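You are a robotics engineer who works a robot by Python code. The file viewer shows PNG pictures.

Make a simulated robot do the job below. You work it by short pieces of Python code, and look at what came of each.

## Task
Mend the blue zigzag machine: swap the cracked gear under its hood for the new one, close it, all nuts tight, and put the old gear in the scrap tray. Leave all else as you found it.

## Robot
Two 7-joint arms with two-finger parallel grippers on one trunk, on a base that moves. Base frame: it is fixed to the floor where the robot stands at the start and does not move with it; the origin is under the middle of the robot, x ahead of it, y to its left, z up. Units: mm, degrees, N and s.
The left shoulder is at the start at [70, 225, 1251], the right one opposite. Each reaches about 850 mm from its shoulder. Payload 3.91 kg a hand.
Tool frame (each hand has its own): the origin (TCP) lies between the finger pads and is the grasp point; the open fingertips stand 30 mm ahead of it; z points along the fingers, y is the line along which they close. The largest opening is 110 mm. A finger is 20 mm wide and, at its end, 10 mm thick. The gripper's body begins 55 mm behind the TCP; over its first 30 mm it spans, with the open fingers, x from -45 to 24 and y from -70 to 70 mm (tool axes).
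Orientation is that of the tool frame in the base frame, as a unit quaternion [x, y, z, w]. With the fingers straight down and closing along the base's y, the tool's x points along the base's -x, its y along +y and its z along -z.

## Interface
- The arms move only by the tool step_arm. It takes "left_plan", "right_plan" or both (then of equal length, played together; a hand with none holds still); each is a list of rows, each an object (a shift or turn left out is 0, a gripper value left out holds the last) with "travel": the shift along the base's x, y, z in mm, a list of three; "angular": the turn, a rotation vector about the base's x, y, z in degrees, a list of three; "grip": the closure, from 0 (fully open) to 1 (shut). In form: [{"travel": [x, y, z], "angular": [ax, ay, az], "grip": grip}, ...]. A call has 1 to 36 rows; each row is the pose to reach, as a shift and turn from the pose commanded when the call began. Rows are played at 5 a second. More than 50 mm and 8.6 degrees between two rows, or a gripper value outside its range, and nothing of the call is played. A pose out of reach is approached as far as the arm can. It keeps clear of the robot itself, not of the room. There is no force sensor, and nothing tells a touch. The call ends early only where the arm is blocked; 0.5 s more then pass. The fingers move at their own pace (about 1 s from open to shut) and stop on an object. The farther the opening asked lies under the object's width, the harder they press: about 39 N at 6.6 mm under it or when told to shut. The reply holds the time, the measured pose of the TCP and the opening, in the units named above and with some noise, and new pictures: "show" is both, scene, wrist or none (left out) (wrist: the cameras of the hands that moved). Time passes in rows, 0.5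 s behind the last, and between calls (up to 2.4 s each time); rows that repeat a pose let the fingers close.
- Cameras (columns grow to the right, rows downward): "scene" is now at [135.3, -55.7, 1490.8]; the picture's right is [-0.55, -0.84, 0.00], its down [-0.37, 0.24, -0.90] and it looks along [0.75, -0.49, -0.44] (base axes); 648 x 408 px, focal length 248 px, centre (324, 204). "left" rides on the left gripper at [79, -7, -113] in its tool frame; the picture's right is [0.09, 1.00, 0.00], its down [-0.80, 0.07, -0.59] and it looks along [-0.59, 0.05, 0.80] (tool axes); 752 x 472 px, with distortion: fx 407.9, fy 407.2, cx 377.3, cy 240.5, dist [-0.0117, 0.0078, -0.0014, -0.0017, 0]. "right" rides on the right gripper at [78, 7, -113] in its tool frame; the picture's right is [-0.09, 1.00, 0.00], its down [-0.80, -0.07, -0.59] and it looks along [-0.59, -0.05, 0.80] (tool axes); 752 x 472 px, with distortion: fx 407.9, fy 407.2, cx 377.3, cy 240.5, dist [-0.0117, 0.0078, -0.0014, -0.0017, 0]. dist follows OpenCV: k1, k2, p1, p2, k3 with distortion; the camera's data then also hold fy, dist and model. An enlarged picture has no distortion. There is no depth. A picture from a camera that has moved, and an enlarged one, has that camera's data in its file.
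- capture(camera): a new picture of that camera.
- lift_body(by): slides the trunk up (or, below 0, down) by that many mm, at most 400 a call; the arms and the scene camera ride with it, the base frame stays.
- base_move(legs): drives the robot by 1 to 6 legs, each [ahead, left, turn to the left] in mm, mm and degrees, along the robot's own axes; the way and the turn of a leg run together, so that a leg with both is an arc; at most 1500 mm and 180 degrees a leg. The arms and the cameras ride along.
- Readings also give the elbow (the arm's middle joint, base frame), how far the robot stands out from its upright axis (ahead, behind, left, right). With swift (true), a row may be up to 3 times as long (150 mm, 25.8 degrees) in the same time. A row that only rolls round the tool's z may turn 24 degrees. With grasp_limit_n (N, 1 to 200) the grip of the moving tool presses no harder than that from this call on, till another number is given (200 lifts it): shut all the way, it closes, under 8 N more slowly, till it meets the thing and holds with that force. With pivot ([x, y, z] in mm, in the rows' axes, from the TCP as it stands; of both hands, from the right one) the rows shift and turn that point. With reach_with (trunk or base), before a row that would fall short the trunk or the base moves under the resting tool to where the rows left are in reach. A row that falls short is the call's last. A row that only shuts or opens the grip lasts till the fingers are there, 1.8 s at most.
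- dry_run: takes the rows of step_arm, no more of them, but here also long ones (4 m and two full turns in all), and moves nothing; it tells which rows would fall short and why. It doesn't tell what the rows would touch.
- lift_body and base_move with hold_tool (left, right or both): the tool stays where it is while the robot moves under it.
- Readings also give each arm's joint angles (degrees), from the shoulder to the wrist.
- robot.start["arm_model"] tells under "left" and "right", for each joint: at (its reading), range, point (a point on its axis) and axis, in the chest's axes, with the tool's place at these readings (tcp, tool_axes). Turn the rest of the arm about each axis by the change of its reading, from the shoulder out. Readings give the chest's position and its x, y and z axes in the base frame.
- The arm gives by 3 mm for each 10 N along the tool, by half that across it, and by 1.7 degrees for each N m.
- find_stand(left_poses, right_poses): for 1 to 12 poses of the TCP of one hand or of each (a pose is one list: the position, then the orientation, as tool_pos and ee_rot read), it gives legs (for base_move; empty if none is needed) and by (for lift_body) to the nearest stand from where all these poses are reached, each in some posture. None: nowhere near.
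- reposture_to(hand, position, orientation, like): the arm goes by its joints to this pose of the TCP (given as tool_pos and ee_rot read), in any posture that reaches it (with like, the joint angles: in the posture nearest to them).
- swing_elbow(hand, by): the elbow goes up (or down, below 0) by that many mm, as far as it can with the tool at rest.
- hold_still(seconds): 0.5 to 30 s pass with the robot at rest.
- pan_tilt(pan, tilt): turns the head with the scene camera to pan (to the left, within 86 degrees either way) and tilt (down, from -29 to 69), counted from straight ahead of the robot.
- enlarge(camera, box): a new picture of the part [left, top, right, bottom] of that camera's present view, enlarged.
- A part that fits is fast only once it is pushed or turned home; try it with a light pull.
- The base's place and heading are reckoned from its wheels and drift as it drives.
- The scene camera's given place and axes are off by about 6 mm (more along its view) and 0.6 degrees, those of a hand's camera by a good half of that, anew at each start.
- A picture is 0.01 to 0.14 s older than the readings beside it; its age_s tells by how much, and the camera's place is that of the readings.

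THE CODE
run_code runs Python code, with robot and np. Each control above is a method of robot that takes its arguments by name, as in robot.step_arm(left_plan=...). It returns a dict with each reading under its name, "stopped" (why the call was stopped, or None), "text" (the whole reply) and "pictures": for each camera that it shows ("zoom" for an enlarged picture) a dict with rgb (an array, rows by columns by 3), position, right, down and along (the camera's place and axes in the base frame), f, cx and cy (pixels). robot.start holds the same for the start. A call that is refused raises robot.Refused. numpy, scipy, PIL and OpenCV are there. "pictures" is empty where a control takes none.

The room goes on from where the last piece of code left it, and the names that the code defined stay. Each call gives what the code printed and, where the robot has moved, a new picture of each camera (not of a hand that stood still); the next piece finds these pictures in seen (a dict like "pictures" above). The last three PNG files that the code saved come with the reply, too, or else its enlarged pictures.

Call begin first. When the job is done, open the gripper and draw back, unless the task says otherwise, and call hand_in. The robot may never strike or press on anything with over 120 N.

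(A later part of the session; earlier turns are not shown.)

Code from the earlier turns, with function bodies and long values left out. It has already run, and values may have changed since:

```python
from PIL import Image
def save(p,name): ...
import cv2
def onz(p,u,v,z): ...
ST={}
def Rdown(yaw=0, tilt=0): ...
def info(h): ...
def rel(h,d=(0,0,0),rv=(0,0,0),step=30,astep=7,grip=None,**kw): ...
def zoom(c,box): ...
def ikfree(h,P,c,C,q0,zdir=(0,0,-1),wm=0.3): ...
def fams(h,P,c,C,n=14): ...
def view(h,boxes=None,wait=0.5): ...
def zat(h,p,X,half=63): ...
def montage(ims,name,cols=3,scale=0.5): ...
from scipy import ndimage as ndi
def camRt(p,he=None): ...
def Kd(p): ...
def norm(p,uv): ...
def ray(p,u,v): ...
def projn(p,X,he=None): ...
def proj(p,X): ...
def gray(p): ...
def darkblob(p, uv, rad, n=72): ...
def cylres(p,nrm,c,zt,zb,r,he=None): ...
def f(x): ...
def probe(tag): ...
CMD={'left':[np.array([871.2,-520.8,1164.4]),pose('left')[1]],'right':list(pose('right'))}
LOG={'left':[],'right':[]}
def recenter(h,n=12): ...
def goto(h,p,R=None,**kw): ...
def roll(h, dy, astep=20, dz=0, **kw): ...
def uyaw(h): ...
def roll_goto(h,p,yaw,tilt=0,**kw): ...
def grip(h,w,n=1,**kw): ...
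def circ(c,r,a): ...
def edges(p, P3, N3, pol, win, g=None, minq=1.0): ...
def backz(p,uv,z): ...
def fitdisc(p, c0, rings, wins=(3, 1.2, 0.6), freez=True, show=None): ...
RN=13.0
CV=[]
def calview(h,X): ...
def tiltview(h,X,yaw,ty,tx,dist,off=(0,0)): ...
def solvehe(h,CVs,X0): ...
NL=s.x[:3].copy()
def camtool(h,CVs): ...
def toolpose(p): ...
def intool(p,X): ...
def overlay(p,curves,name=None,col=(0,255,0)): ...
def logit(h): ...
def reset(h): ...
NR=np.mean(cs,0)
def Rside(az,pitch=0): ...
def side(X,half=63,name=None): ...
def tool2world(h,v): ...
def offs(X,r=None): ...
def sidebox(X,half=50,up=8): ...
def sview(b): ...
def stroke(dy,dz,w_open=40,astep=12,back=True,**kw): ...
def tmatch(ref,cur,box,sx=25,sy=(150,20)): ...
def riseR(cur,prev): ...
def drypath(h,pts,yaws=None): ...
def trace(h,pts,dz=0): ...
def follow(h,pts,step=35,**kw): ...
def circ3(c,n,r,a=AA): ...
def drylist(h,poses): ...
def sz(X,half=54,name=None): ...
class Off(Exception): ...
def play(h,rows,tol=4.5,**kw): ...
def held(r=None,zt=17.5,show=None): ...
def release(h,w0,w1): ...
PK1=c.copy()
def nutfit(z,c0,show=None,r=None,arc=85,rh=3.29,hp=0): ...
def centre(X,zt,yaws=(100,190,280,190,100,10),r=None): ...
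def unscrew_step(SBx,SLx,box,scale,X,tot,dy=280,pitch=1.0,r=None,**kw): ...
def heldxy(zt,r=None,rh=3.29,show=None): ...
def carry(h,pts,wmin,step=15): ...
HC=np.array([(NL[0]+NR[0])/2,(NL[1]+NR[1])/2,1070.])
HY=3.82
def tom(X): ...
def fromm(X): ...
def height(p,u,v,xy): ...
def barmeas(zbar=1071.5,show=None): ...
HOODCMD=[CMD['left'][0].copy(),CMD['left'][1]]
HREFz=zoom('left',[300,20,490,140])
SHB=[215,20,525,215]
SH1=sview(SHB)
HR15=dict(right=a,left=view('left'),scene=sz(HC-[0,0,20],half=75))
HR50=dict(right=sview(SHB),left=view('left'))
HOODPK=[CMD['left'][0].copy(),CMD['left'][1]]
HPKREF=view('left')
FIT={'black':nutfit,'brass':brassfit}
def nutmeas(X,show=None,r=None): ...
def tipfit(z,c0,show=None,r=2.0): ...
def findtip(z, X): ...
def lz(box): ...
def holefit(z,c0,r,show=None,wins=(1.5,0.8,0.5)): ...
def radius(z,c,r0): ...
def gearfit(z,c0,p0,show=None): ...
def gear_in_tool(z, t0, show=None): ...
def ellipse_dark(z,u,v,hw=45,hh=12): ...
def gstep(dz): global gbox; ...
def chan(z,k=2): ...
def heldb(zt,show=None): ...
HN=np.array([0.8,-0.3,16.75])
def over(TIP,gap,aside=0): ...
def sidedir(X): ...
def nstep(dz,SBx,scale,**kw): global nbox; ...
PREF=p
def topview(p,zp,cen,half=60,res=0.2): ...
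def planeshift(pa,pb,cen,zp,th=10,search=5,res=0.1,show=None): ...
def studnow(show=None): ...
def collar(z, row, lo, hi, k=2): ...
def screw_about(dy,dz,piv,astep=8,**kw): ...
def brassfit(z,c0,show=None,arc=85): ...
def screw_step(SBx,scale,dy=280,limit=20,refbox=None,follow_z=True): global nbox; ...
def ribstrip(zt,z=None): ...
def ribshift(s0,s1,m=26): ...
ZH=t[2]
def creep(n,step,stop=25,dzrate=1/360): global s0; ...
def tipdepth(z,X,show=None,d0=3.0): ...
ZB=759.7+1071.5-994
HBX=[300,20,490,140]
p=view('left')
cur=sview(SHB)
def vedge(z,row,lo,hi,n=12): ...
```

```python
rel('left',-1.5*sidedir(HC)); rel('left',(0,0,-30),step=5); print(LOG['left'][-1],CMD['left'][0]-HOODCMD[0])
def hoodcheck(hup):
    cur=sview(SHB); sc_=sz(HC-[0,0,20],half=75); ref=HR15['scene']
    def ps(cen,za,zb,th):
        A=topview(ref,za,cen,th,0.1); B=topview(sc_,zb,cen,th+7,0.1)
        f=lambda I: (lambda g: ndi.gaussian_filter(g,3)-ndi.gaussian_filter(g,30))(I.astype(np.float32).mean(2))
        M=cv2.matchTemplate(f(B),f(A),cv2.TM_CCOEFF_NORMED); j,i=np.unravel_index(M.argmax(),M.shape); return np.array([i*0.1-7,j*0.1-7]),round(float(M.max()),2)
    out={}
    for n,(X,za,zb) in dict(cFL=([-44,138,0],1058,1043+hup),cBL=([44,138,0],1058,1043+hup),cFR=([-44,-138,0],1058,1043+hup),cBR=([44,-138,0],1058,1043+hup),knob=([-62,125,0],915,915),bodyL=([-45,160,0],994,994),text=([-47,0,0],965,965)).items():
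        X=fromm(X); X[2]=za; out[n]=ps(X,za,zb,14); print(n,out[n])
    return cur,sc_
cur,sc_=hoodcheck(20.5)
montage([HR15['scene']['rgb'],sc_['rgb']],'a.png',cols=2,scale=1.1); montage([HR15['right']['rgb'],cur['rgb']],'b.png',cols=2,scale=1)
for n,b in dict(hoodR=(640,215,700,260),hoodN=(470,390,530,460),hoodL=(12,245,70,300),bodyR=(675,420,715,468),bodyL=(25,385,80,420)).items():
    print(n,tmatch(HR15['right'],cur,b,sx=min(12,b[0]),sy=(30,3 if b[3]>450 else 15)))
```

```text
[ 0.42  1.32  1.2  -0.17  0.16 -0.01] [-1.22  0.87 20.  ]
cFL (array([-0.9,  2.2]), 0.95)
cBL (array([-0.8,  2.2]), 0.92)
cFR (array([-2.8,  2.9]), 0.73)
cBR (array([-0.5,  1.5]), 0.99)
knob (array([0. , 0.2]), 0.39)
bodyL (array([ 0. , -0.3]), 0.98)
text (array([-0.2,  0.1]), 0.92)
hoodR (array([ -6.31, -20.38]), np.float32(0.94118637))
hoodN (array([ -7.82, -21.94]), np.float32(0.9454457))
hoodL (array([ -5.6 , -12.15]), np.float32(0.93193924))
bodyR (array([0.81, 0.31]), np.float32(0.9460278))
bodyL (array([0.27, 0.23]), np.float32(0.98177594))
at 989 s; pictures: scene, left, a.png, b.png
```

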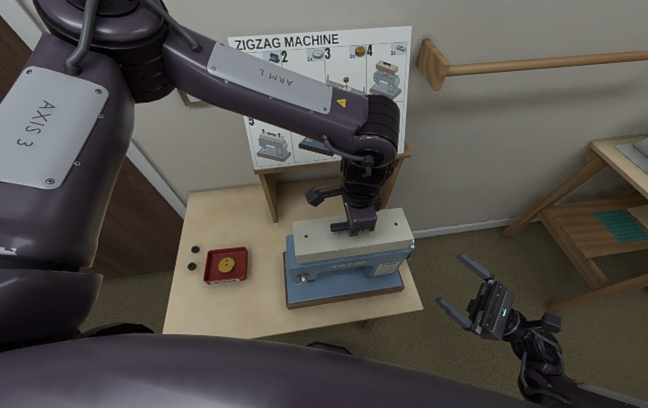

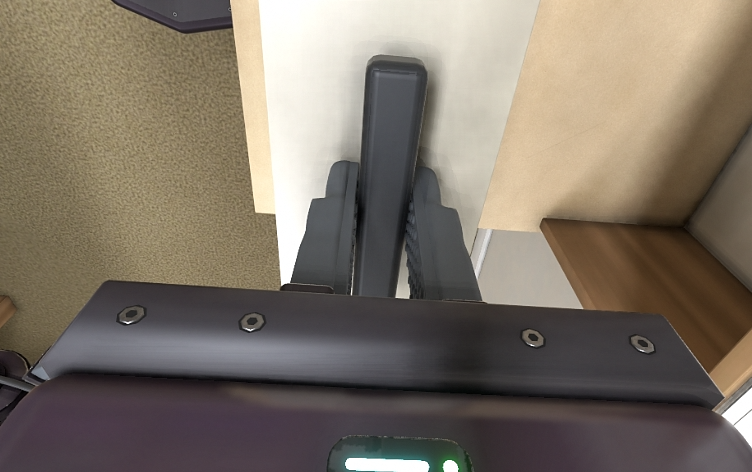

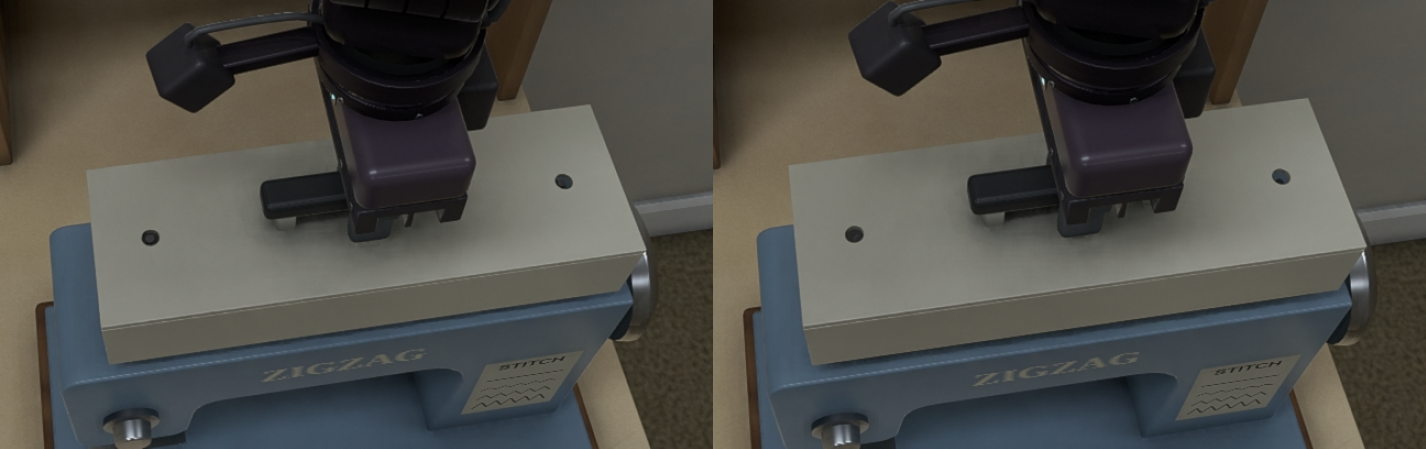

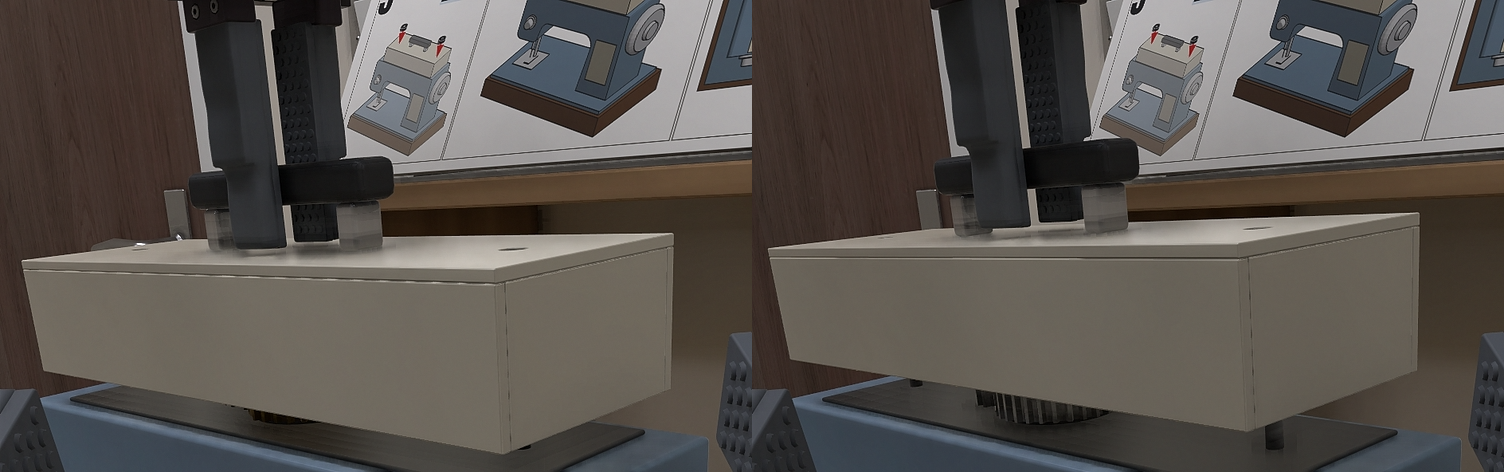

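```python
rel('left',(0.6,-1.8,-2.0),step=1.5)
cur,sc_=hoodcheck(18.7)
for n,b in dict(hoodR=(640,215,700,260),hoodN=(470,390,530,460),hoodL=(12,245,70,300),bodyR=(675,420,715,468),bodyL=(25,385,80,420)).items():
    print(n,tmatch(HR15['right'],cur,b,sx=min(12,b[0]),sy=(30,3 if b[3]>450 else 15)))
montage([sz(NL,half=14)['rgb'],sz(NR,half=14)['rgb']],'a.png',cols=2,scale=0.7)
```

```text
cFL (array([-0.4, -0.6]), 0.96)
cBL (array([-0.3, -0.6]), 0.93)
cFR (array([-3.3,  2.3]), 0.63)
cBR (array([-0.3, -1.2]), 0.99)
knob (array([0. , 0.2]), 0.38)
bodyL (array([ 0.1, -0.3]), 0.97)
text (array([-0.1,  0. ]), 0.92)
hoodR (array([  0.88, -13.83]), np.float32(0.97844386))
hoodN (array([ -0.64, -13.77]), np.float32(0.9262137))
hoodL (array([-1.69, -7.98]), np.float32(0.95985514))
bodyR (array([-0.07, -0.04]), np.float32(0.9753265))
bodyL (array([0.02, 0.01]), np.float32(0.9971207))
at 990 s; pictures: scene, a.png
```

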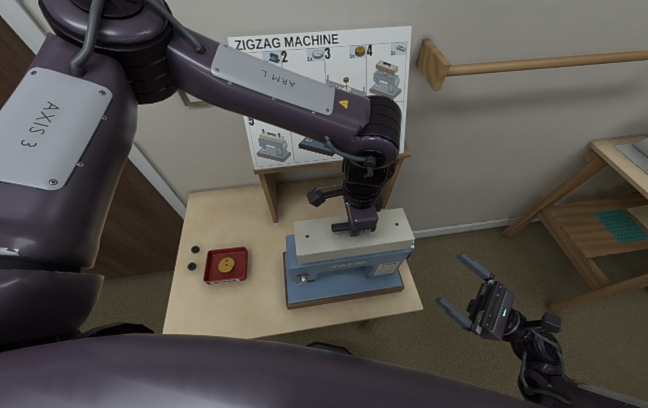

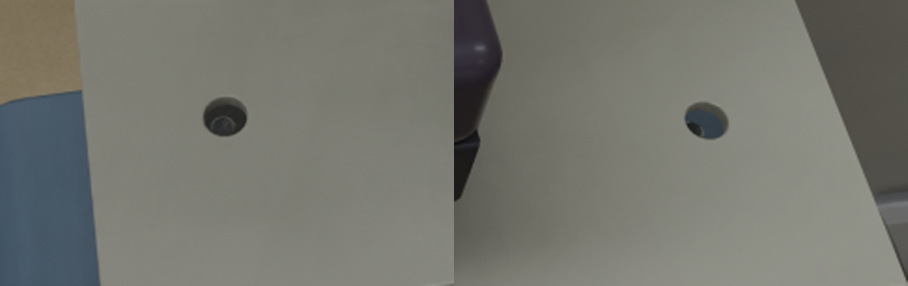

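```python
HV=[sview(SHB)]; bR=np.array([640,201,700,246]); bL=np.array([11,237,69,292]); tR=tL=cc=0
for dz in (3,3,3,4,3.5,2):
    rel('left',(0,0,-dz),step=1.5); HV.append(sview(SHB)); cc+=dz
    a,q=tmatch(HV[-2],HV[-1],tuple(bR),sx=10,sy=(8,25)); b,q2=tmatch(HV[-2],HV[-1],tuple(bL),sx=8,sy=(8,25))
    bR+=np.round([a[0],a[1],a[0],a[1]]).astype(int); bL+=np.round([b[0],b[1],b[0],b[1]]).astype(int); tR+=a[1]/3.75; tL+=b[1]/2.35
    print(cc,'right %.1f left %.1f'%(tR,tL),q,q2,LOG['left'][-1][:3])
    if cc-min(tR,tL)>2.5: break
montage([SH1['rgb'],HV[-1]['rgb']],'a.png',cols=2,scale=1)
print(tmatch(SH1,HV[-1],(640,265,700,310),sx=10,sy=(15,15)),tmatch(SH1,HV[-1],(20,275,80,330),sx=10,sy=(15,15)),tmatch(SH1,HV[-1],(500,255,535,290),sx=10,sy=(15,15)))
```

```text
3 right 2.2 left 2.6 0.9730343 0.97242016 [ 0.32 -0.48  0.7 ]
6 right 5.7 left 6.5 0.97136104 0.96420485 [ 0.22  1.12 -0.1 ]
9 right 8.6 left 9.6 0.9797019 0.9536244 [ 0.92  1.02 -0.1 ]
13 right 11.8 left 13.3 0.98904115 0.96361905 [0.62 1.22 0.1 ]
16.5 right 14.6 left 16.4 0.9589348 0.96363276 [-0.48 -0.28  0.4 ]
18.5 right 16.3 left 18.1 0.97033477 0.97033226 [1.12 0.52 0.9 ]
(array([ 1.75, -1.2 ]), np.float32(0.9844856)) (array([ 0.17, -0.  ]), np.float32(0.99543875)) (array([-0.43,  0.02]), np.float32(0.9496867))
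at 995 s; pictures: scene, left, a.png
```

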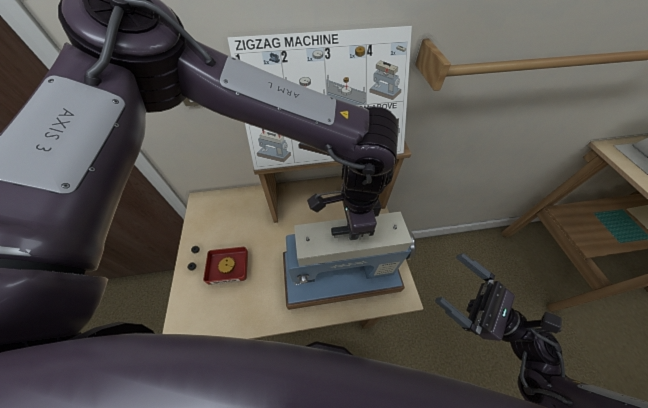

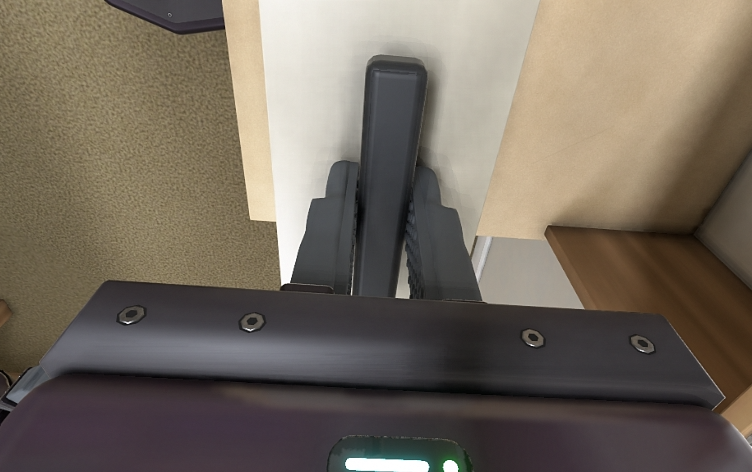

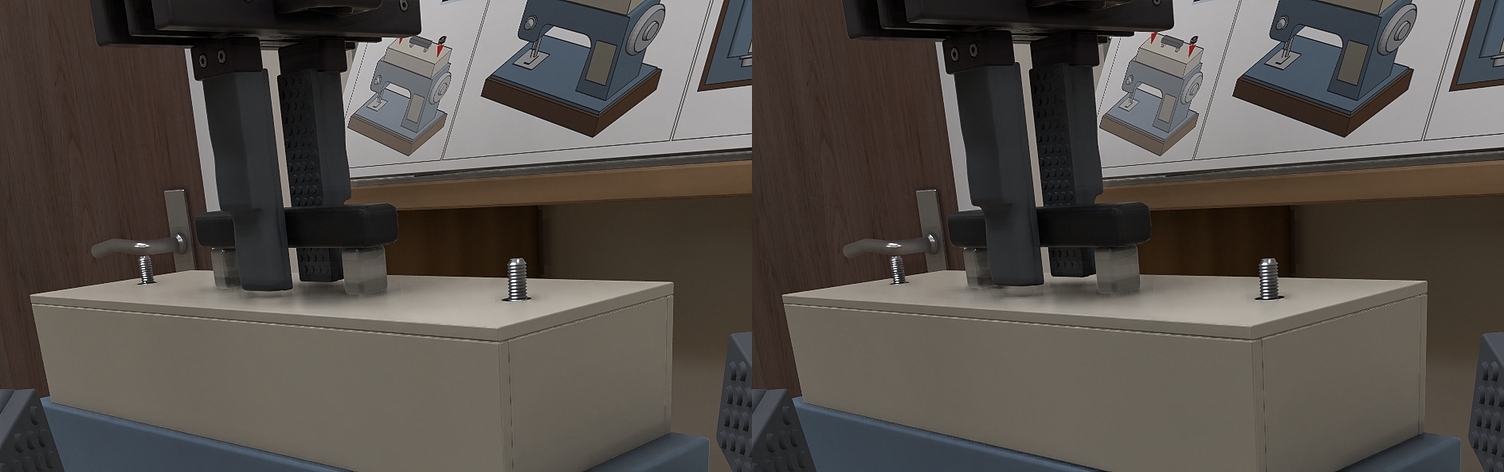

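```python
rel('left',(0,0,-1.5)); rel('left',(0,0,0.8)); release('left',16,42)
rel('left',(0,0,40),step=10); cur=sview(SHB)
print(tmatch(SH1,cur,(640,265,700,310),sx=10,sy=(15,15)),tmatch(SH1,cur,(20,275,80,330),sx=10,sy=(15,15)),tmatch(SH1,cur,(500,255,535,290),sx=10,sy=(15,15)))
roll('left',235-uyaw('left'))
KIND='black'
def fetch(PK):
    global ZH,HN
    follow('left',[[900,-560,1120],[915,-460,1112],[935,-400,1100],[940,-350,1030],[945,-300,950],[955,-200,875],[PK[0],PK[1],850],[PK[0],PK[1],PK[2]+40]],step=25)
    t,w,e,c=offs(PK); print(t,w,e,c)
    rel('left',w*[0.8,0.8,0]+[0,0,-15],step=6)
    t,w,e,c=offs(PK); print(t,w,e,c)
    rel('left',w*[0.8,0.8,0]+[0,0,-(np.clip(t[2],22,28)-17)],step=3)
    for k in range(3):
        t,w,e,c=offs(PK); print(t,w,e,c)
        if np.abs(t[:2]).max()<0.6 and abs(t[2]-16.8)<0.9: break
        rel('left',w*[0.8,0.8,0]+[0,0,-np.clip(t[2]-16.8,-2,1.5)*0.8])
    ZH=t[2]
def nutfit(z,c0,show=None,r=None,arc=85,rh=3.29,hp=0):
    r=r or RN
    c,_=fitdisc(z,c0,[(r,0,1,min(arc,80))],wins=(5,2.5),freez=False)
    c,_=fitdisc(z,c,[(r,0,1,arc)],wins=(1.2,0.7))
    return fitdisc(z,c,[(r,0,1,arc),(rh,0,hp,70)],wins=(0.6,0.4),show=show)
FIT['black']=nutfit
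fetch(PK1)
sh=[]; c,t,e,z=nutmeas(PK1,sh); Image.fromarray(sh[0]).save('a.png')
```

```text
(array([1.39, 0.26]), np.float32(0.978209)) (array([0.88, 0.19]), np.float32(0.9784084)) (array([0.23, 0.08]), np.float32(0.98022336))
[-1.52  0.94 41.66] [ -0.1   -1.78 -41.66] 0.035382071972391405 [ 958.91 -126.5   774.87]
[ 0.42  0.31 27.03] [  0.5    0.17 -27.03] 0.03951513688326269 [ 958.75 -126.77  774.6 ]
[-0.14  0.72 16.2 ] [  0.51  -0.53 -16.2 ] 0.03587491446200963 [ 959.39 -125.77  773.83]
[ 0.09 -0.44 16.65] [ -0.31   0.32 -16.65] 0.03880720391284154 [ 959.67 -126.99  774.57]
at 1012 s; pictures: scene, left, a.png
```

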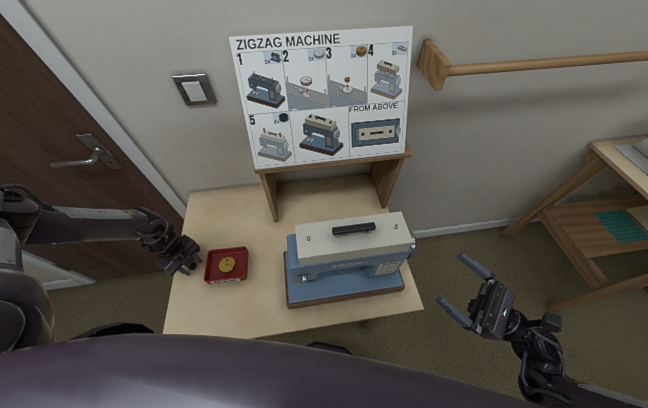

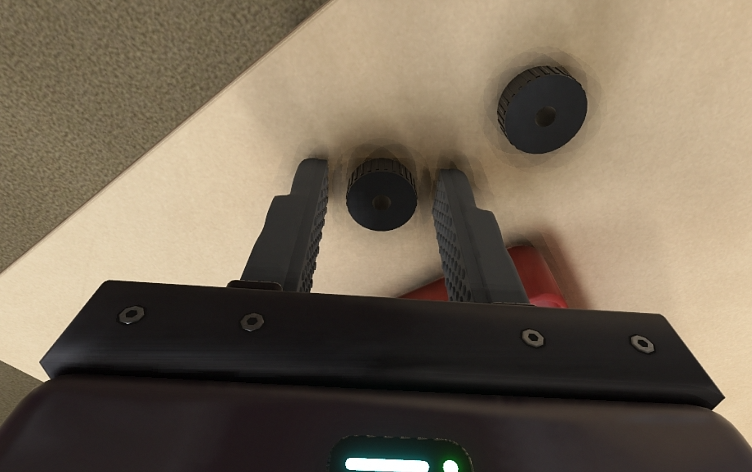

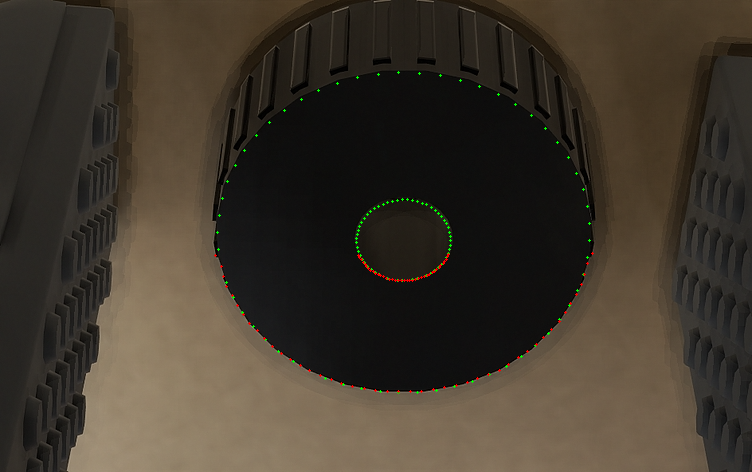

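```python
def lift_and_bring(TIP,yaw):
    global HN,PREF
    grip('left',0,grasp_limit_n=15); print(ST['left_width'])
    rel('left',(0,0,10),step=3); h=heldb(ZH); print(h); HN=h[0].copy()
    rel('left',(0,0,45),step=12)
    carry('left',[[955,-200,875],[945,-300,950],[940,-350,1030],[935,-400,1105],[915,-470,1125],[TIP[0]+3,TIP[1]+25,1128]],20,step=18)
    roll('left',yaw-uyaw('left'),astep=8)
    goto('left',over(TIP,25),Rdown(yaw),step=12); goto('left',over(TIP,6,22),step=8); info('left'); print(heldb(ZH))
    PREF=view('left'); z=zat('left',PREF,TIP,half=63); print(proj(z,TIP)); return z
TR=np.array([NR[0],NR[1],1056.0]); TL=np.array([NL[0],NL[1],1056.0])
z=lift_and_bring(TR,230); save(z,'a.png')
```

```text
24.0
(array([ 0.25, -0.25, 16.65]), np.float64(0.016), 23.9)
[ 955. -200.  875.] 23.9 [73.1, 69.7, -121.1, 89.3, -43.1, -5.2, -1.0]
[ 945. -300.  950.] 23.9 [79.6, 67.2, -114.3, 104.9, -58.0, -12.0, 15.0]
[ 940. -350. 1030.] 23.9 [87.5, 65.1, -108.7, 114.5, -71.3, -9.4, 28.0]
[ 935. -400. 1105.] 23.9 [106.4, 56.8, -114.8, 121.0, -76.1, 2.1, 42.4]
[ 915. -470. 1125.] 23.9 [111.5, 42.8, -116.3, 121.3, -72.2, 7.7, 56.1]
[ 908. -718. 1128.] 23.9 [107.3, -4.4, -112.0, 82.2, -68.8, 19.9, 67.1]
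left p [ 890.8 -757.4 1096.1] yaw -129.8 z [-0.1 -0. ] w 23.9 q [103.2, -13.6, -114.2, 72.7, -67.2, 20.1, 62.9] elb [865.0, -476.8, 1454.7] stop None
(array([ 0.22, -0.22, 16.65]), np.float64(0.019), 23.9)
[375.33 236.16]
at 1033 s; pictures: scene, left, a.png
```

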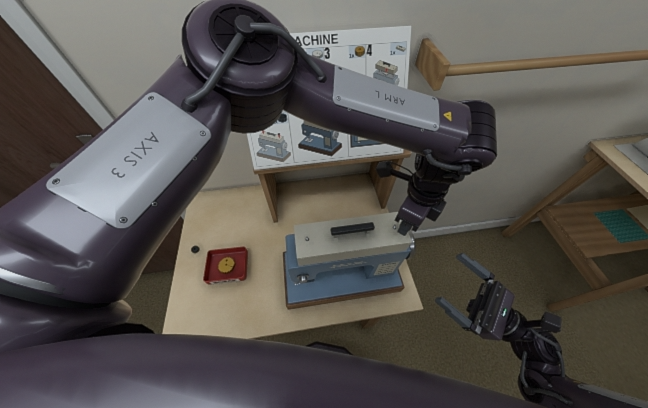

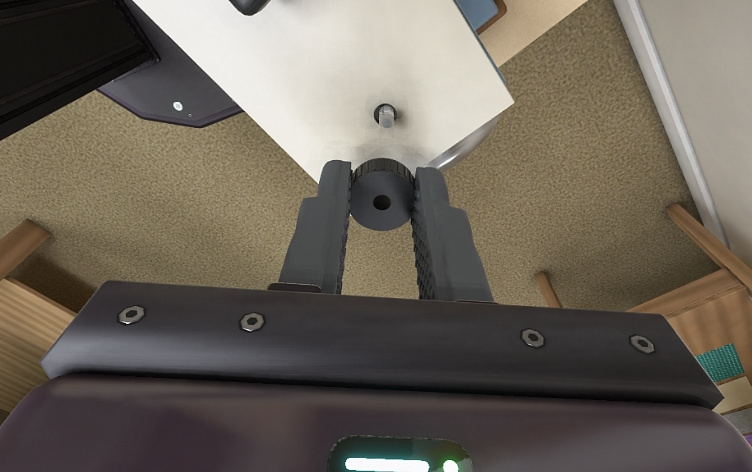

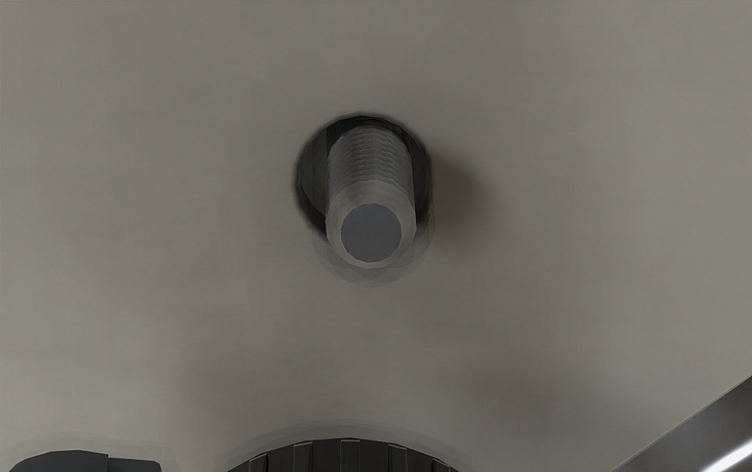

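```python
CREF,e=tipfit(z,onz(z,371,233,1056.)); print(CREF,e)
LM=onz(PREF,514,102,1043.); print(LM,tom(LM))
def studnow():
    q=view('left'); s1,q1=planeshift(PREF,q,LM,LM[2],7); t=intool(q,CREF+s1); print('shift',s1,q1,'stud',t,'err',t[:2]-HN[:2],'gap %.1f'%(t[2]-HN[2]-16)); return t
def align(gap=1.8,n=5):
    for k in range(n):
        t=studnow(); e=t[:2]-HN[:2]; g=t[2]-HN[2]-16
        if np.linalg.norm(e)<0.33 and g<gap+1.2: break
        d=tool2world('left',[e[0],e[1],0])*(1 if np.linalg.norm(e)>1.5 else 0.8); d[2]=0
        if np.linalg.norm(d)>5: rel('left',d,step=8); d=d*0
        if g>gap+1.2: d[2]=-(g-gap)
        rel('left',d,step=2)
align()
SBR2=sidebox(NR,half=50,up=2); SV=[sview(SBR2)]; save(SV[0],'a.png')
```

```text
[ 904.99 -742.81 1056.  ] 0.022503245215668377
[ 949.96 -769.49 1043.  ] [  43.01 -137.37 1043.  ]
shift [0. 0. 0.] 1.0 stud [22.16 -0.15 39.94] err [21.91  0.09] gap 7.3
shift [-0.3  0.4  0. ] 0.82 stud [-0.59 -1.35 34.05] err [-0.85 -1.11] gap 1.4
shift [0.1 0.7 0. ] 0.84 stud [ 0.76 -0.95 32.52] err [ 0.51 -0.7 ] gap -0.1
shift [1.1 0.2 0. ] 0.84 stud [-0.11  0.69 33.77] err [-0.36  0.93] gap 1.1
shift [ 0.6 -1.5  0. ] 0.85 stud [ 0.27  0.19 34.44] err [0.02 0.43] gap 1.8
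at 1039 s; pictures: scene, left, a.png
```

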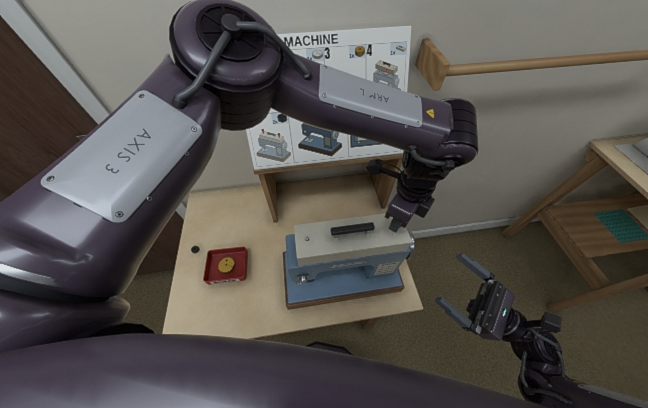

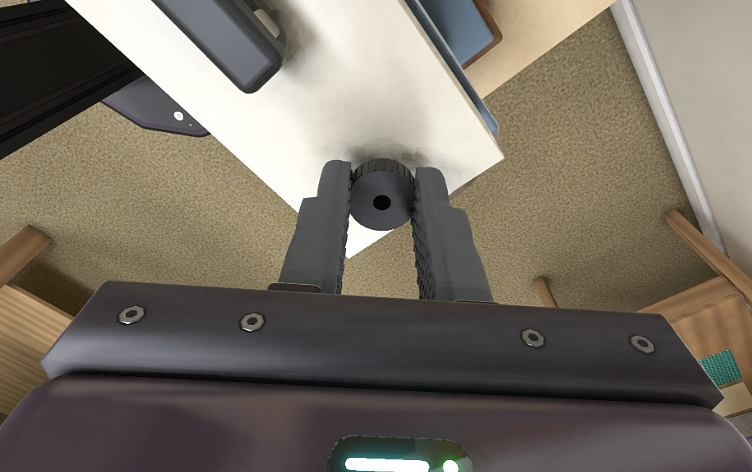

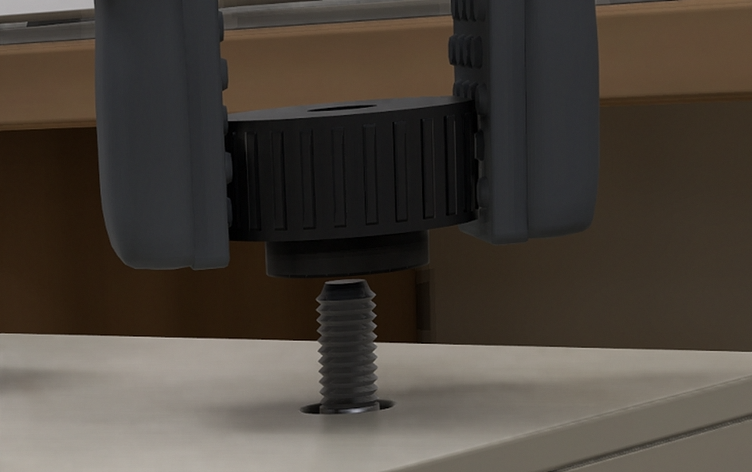

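```python
studnow()
nbox=np.array([270,130,430,235]); tt_=0; cc=0
for dz in (3,2.5,2.5,1.8,1.2,1.0):
    m=nstep(dz,SBR2,10.2); tt_+=m; cc+=dz
    if cc-tt_>1.5: break
print(tt_,cc); save(SV[-1],'a.png'); print(heldb(ZH))
```

```text
shift [ 0.6 -1.5  0. ] 0.85 stud [ 0.2   0.09 34.44] err [-0.05  0.34] gap 1.8
cmd 3 moved 3.52 side 0.40 q 0.93 err [-0.72 -0.   -0.26]
cmd 2.5 moved 2.32 side 0.06 q 0.88 err [0.68 1.3  0.04]
cmd 2.5 moved 2.89 side 0.13 q 0.88 err [ 0.28 -0.1   1.04]
cmd 1.8 moved 1.30 side -0.03 q 0.91 err [0.08 1.8  1.74]
cmd 1.2 moved 0.12 side -0.01 q 0.96 err [0.08 1.8  2.94]
cmd 1.0 moved -0.21 side -0.02 q 0.93 err [0.08 1.8  3.94]
9.933740902765125 12.0
(array([ 0.5 , -0.24, 16.65]), np.float64(0.019), 23.9)
at 1044 s; pictures: scene, left, a.png
```

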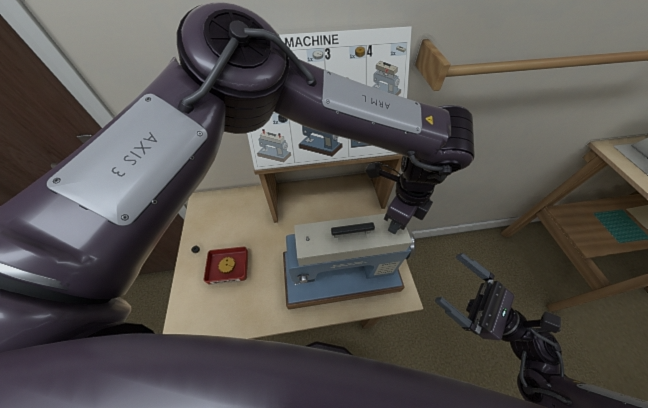

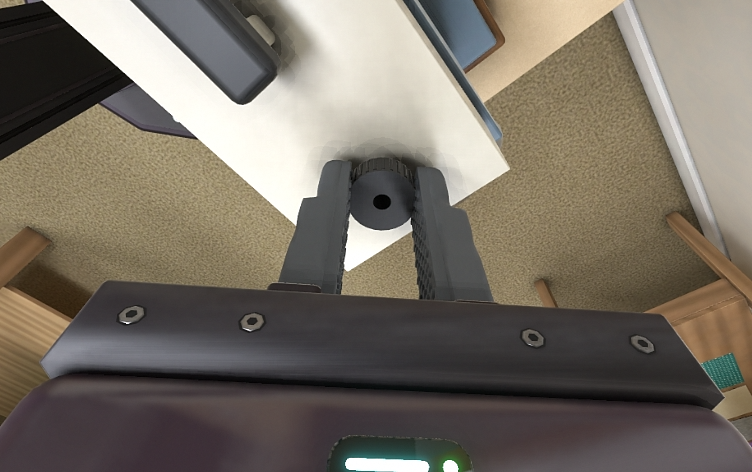

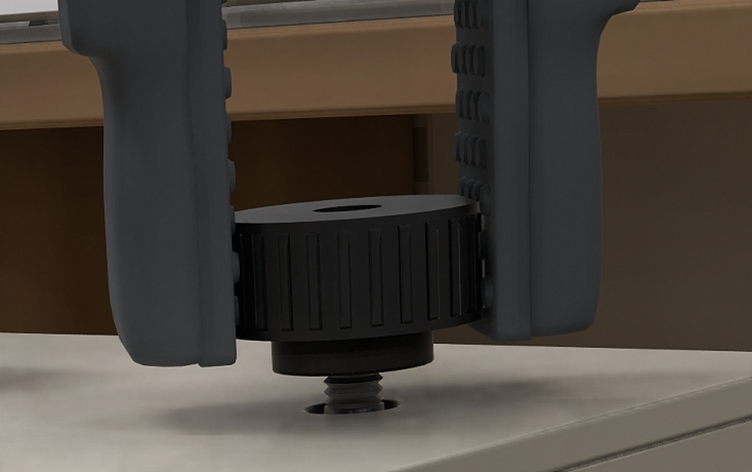

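```python
rel('left',(0,0,1.3))
screw_about(-220,-0.61,[0.5,-0.25]); info('left')
grip('left',40); rel('left',(0,0,1.3))
nbox=np.array([295,198,400,222]); SV.append(sview(SBR2)); a,q=tmatch(SV[-2],SV[-1],tuple(nbox),sx=20,sy=(15,30)); print(a/10.2,q)
nbox=nbox+np.round([a[0],a[1],a[0],a[1]]).astype(int)
c=centre(NR+[0,0,3.6],17.0,yaws=(10,100,190,280,190,100,10))
SV=[sview(SBR2)]; RB=(560,380,720,460)
for k in range(4):
    d=screw_step(SBR2,10.2,refbox=None)
    if d<0.4: break
montage([s['rgb'] for s in SV[-4:]],'a.png',cols=2,scale=0.8)
```

```text
left p [ 904.2 -741.8 1080. ] yaw 10.0 z [0.1 0.2] w 23.9 q [109.0, -14.5, -125.5, 76.7, -54.0, 26.4, -150.9] elb [856.9, -480.1, 1479.6] stop None
[-0.6   0.69] 0.9906464
10 [-1.18  0.61 15.63] [  1.06   0.81 -15.63] [ 905.79 -742.61 1061.74] 0.037
100 [-0.58  0.04 16.38] [ -0.14   0.57 -16.38] [ 905.99 -742.08 1063.75] 0.034
190 [-1.24 -0.36 16.19] [ -1.29   0.14 -16.19] [ 904.01 -742.71 1062.07] 0.039
280 [ 0.3  -0.58 16.6 ] [ -0.63   0.19 -16.6 ] [ 905.41 -744.9  1062.38] 0.039
190 [-0.51 -1.12 16.99] [ -0.69   1.01 -16.99] [ 904.43 -743.28 1062.48] 0.036
100 [-0.95  0.11 16.85] [ -0.28   0.92 -16.85] [ 905.23 -742.41 1063.64] 0.036
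10 [ 0.09 -0.08 16.43] [ -0.07  -0.09 -16.43] [ 906.19 -742.91 1062.37] 0.038
median [  -0.58   -0.08   16.43   -0.28    0.57  -16.43  905.41 -742.71 1062.38]
down 0.67 side -0.10 q 0.97 ref [0. 0.] w 24.4 23.3 err [-1.22 -1.25  0.55 -0.24  0.09 -0.48]
down 0.67 side -0.75 q 0.96 ref [0. 0.] w 24.6 23.5 err [ 1.18  0.55 -0.27  0.02 -0.23 -0.13]
down 0.96 side 0.36 q 0.97 ref [0. 0.] w 24.5 23.4 err [ 0.48 -0.65  0.51 -0.11 -0.01 -0.13]
down 0.70 side -0.15 q 0.99 ref [0. 0.] w 24.9 23.4 err [ 2.18 -0.55 -0.81 -0.1  -0.12 -0.02]
at 1114 s; pictures: scene, left, a.png
```

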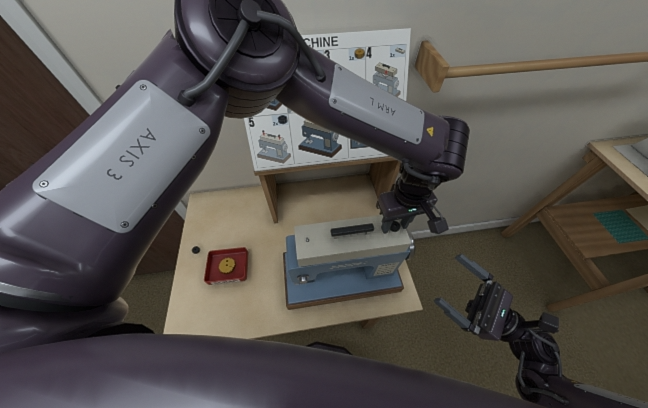

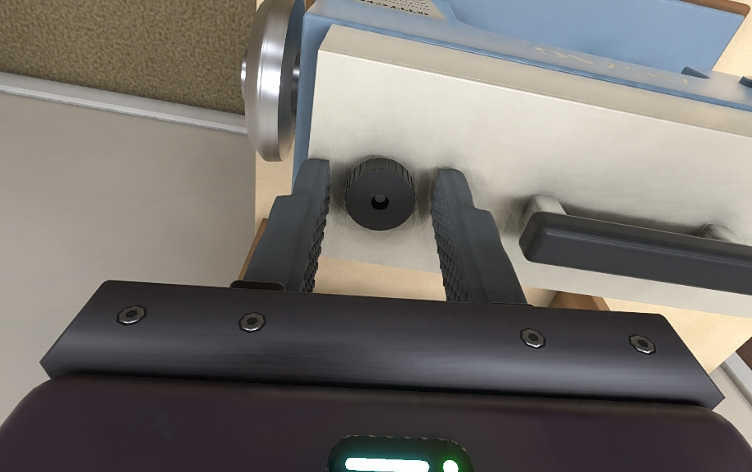

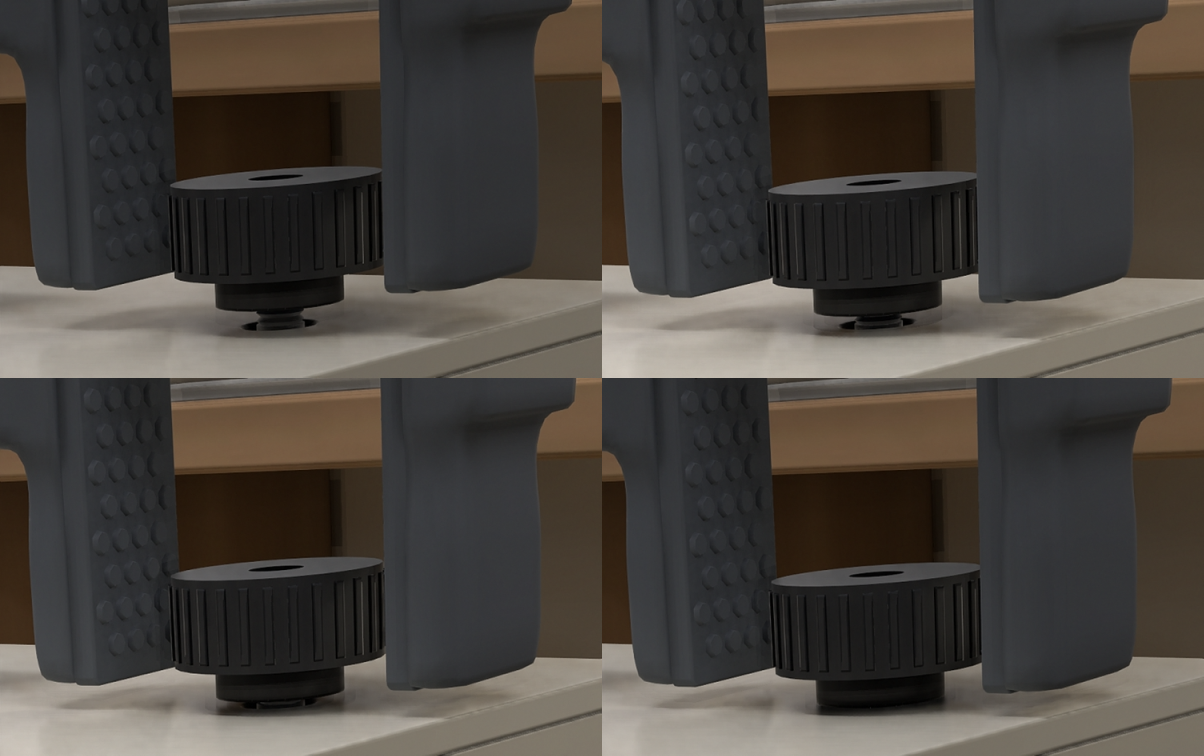

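```python
old=np.array([tipdepth(z,NL) for z in CV[:12]]); print(old[:,0],old[:,2],old[:,0].mean())
D0=old[:,0].mean()
def depthnow(X,d0,yaws=(10,100,190,280),up=40):
    rel('left',(0,0,up),step=15); out=[]
    for yaw in yaws:
        roll('left',yaw-uyaw('left')); p=view('left'); z=zat('left',p,X); out.append(tipdepth(z,X,d0=d0))
    rel('left',(0,0,-up),step=10); out=np.array(out); print(out[:,0],out[:,2],out[:,0].mean()); return out[:,0].mean()
dn=depthnow(NR+[0,0,0.4],3.4,yaws=(20,110,200,290))
print('to go, degrees:',(dn-D0)*360)
```

```text
[3.25 3.35 3.31 3.26 3.24 3.29 3.28 3.23 3.23 3.3  3.32 3.24] [0.01 0.01 0.01 0.01 0.01 0.01 0.01 0.01 0.01 0.01 0.01 0.01] 3.274554558376451
[3.61 3.6  3.59 3.6 ] [0.01 0.01 0.01 0.01] 3.5980156385260216
to go, degrees: 116.44598885384539
at 1123 s; pictures: scene, left, 1726_zoom.png, 1730_zoom.png, 1734_zoom.png
```

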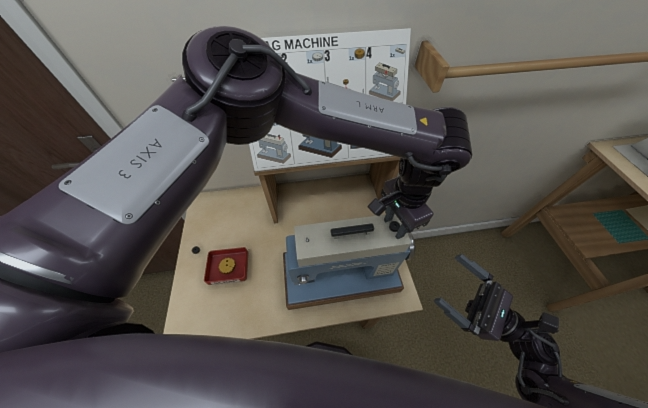

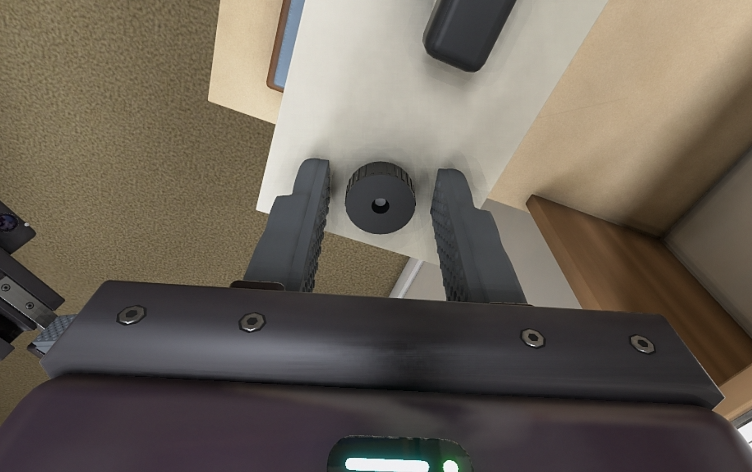

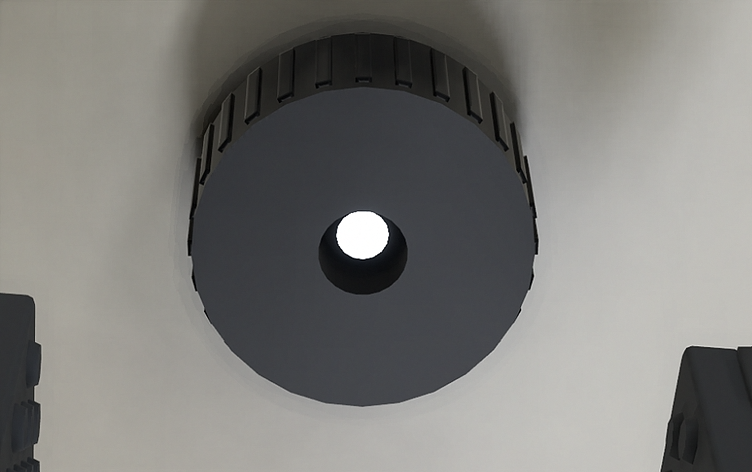

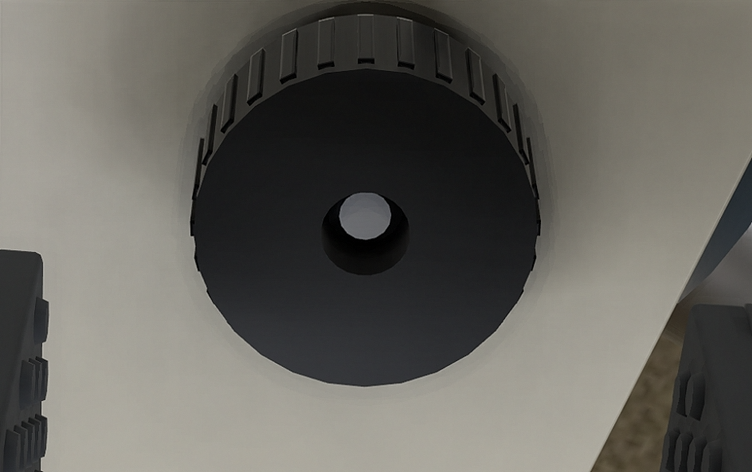

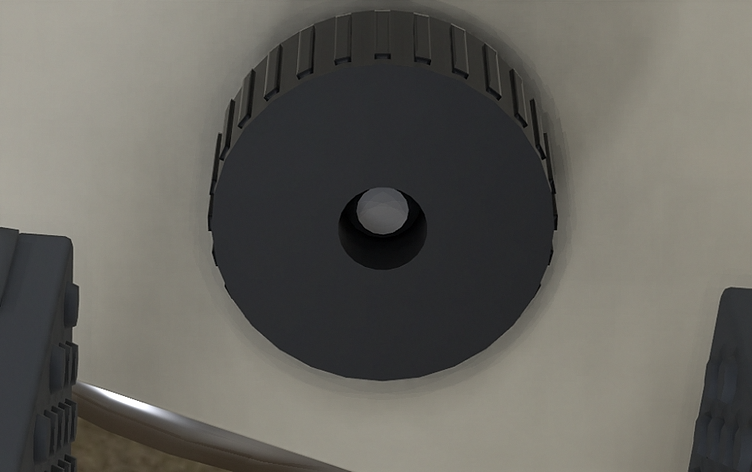

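```python
t,w,e,c=offs(NR); print(t,w,c,e); rel('left',w*[0.6,0.6,0]+[0,0,np.clip(17-t[2],-1,1)]); t,w,e,c=offs(NR); print(t,LOG['left'][-1]); ZH=t[2]
grip('left',0,grasp_limit_n=200); print(ST['left_width'])
s0,c0_,z0_=ribstrip(ZH)
slip,z1=creep(18,10,stop=22); save(sview(SBR2),'a.png')
```

```text
[-1.55 -0.53 16.67] [  0.03  -1.63 -16.67] [ 904.86 -744.66 1060.01] 0.03686883446293998
[-0.72 -0.54 17.08] [ 0.96  1.83  1.26  0.09 -0.07 -0.21]
24.3
yaw 280 rib -0.5 0.99 slip 0 nut [ 0.06 -0.19] w 24.3 lag -0.18
yaw 270 rib 0.0 0.99 slip 0 nut [ 0.07 -0.19] w 24.3 lag -0.00
yaw 260 rib 0.0 0.99 slip 0 nut [ 0.06 -0.2 ] w 24.3 lag 0.18
yaw 250 rib -0.25 0.96 slip 0 nut [ 0.05 -0.18] w 24.3 lag -0.04
yaw 240 rib 0.0 0.96 slip 0 nut [ 0.04 -0.18] w 24.3 lag -0.25
yaw 230 rib 0.0 0.97 slip 0 nut [ 0.01 -0.19] w 24.3 lag 0.16
yaw 220 rib -0.25 0.99 slip 0 nut [ 0.   -0.18] w 24.3 lag -0.38
yaw 210 rib -0.25 0.97 slip 0 nut [-0.01 -0.19] w 24.2 lag -0.34
yaw 200 rib -0.25 0.97 slip 0 nut [-0.   -0.19] w 24.2 lag -0.08
yaw 190 rib -0.25 0.94 slip 0 nut [-0.01 -0.17] w 24.2 lag 0.10
yaw 180 rib 0.0 0.93 slip 0 nut [-0.03 -0.17] w 24.2 lag 0.11
yaw 170 rib -0.5 0.95 slip 0 nut [-0.09 -0.18] w 23.8 lag 0.24
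yaw 160 rib 5.25 0.9 slip 5.25 nut [-0.19 -0.22] w 23.1 lag 0.08
yaw 150 rib -0.25 0.98 slip 5.25 nut [-0.18 -0.2 ] w 23.1 lag 0.20
yaw 140 rib -0.25 0.94 slip 5.25 nut [-0.2  -0.19] w 23.1 lag 0.01
yaw 130 rib 0.0 0.96 slip 5.25 nut [-0.21 -0.18] w 23.1 lag -0.05
yaw 120 rib 0.0 0.98 slip 5.25 nut [-0.2  -0.21] w 23.1 lag 0.16
yaw 110 rib 0.0 0.96 slip 5.25 nut [-0.23 -0.21] w 23.1 lag 0.11
at 1147 s; pictures: scene, left, a.png
```

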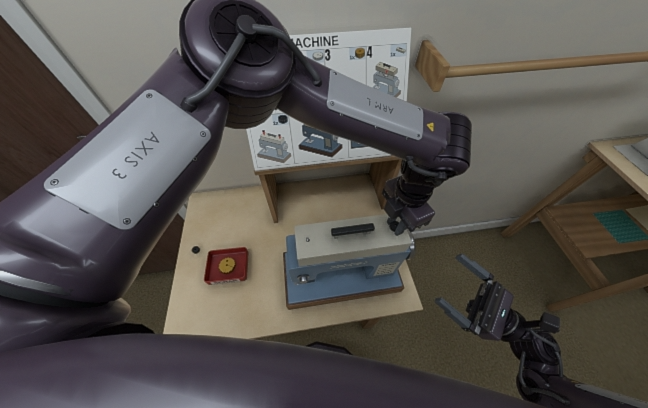

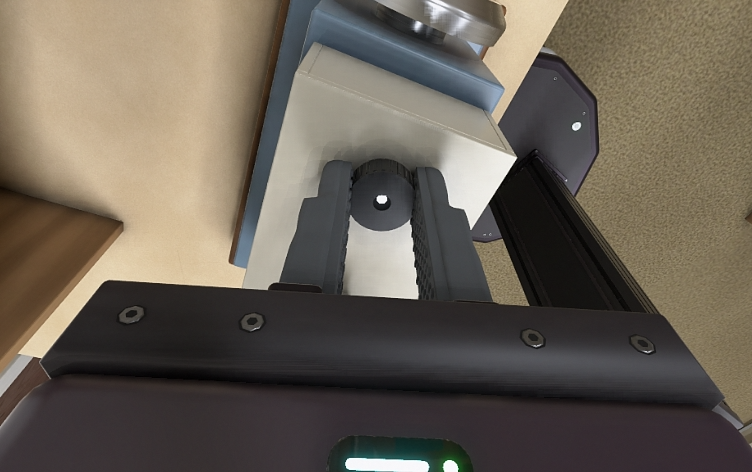

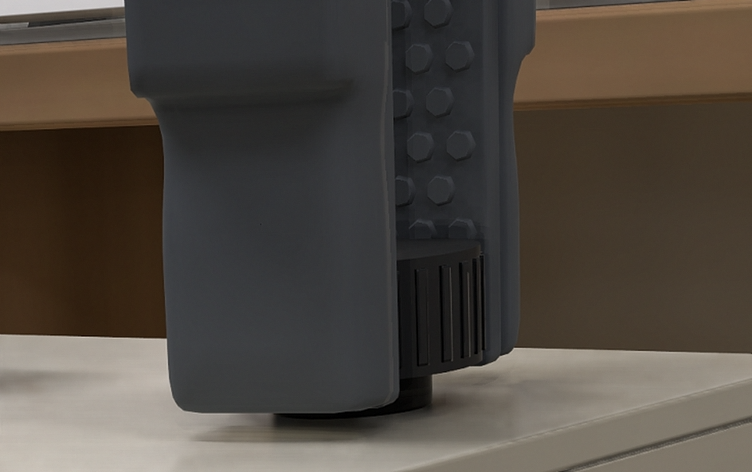

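```python
slip,z1=creep(10,10,stop=15,dzrate=0)
grip('left',40); print('free lag',LOG['left'][-1][5])
dn=depthnow(NR,3.1,yaws=(20,110,200,290)); print('deeper than at first by',D0-dn)
```

```text
yaw 100 rib -0.25 0.96 slip 0 nut [-0.22 -0.21] w 23.1 lag 0.30
yaw 90 rib -0.25 0.95 slip 0 nut [-0.23 -0.2 ] w 23.1 lag 0.49
yaw 80 rib -0.25 0.97 slip 0 nut [-0.23 -0.2 ] w 23.1 lag 0.18
yaw 70 rib -0.25 0.98 slip 0 nut [-0.21 -0.2 ] w 23.1 lag 0.30
yaw 60 rib -0.25 0.96 slip 0 nut [-0.2  -0.18] w 23.1 lag 0.41
yaw 50 rib 0.0 0.96 slip 0 nut [-0.22 -0.17] w 23.1 lag 0.57
yaw 40 rib -0.25 0.97 slip 0 nut [-0.21 -0.19] w 23.1 lag 0.75
yaw 30 rib 0.0 0.93 slip 0 nut [-0.19 -0.2 ] w 23.1 lag 0.38
yaw 20 rib -0.25 0.96 slip 0 nut [-0.16 -0.18] w 23.1 lag 0.87
yaw 10 rib -0.25 0.96 slip 0 nut [-0.18 -0.17] w 23.1 lag 0.78
free lag -0.13002810308034177
[3.07 3.09 3.07 3.1 ] [0.01 0.01 0.01 0.01] 3.083248949905567
deeper than at first by 0.19130560847088418
at 1169 s; pictures: scene, left, 1871_zoom.png, 1875_zoom.png, 1879_zoom.png
```

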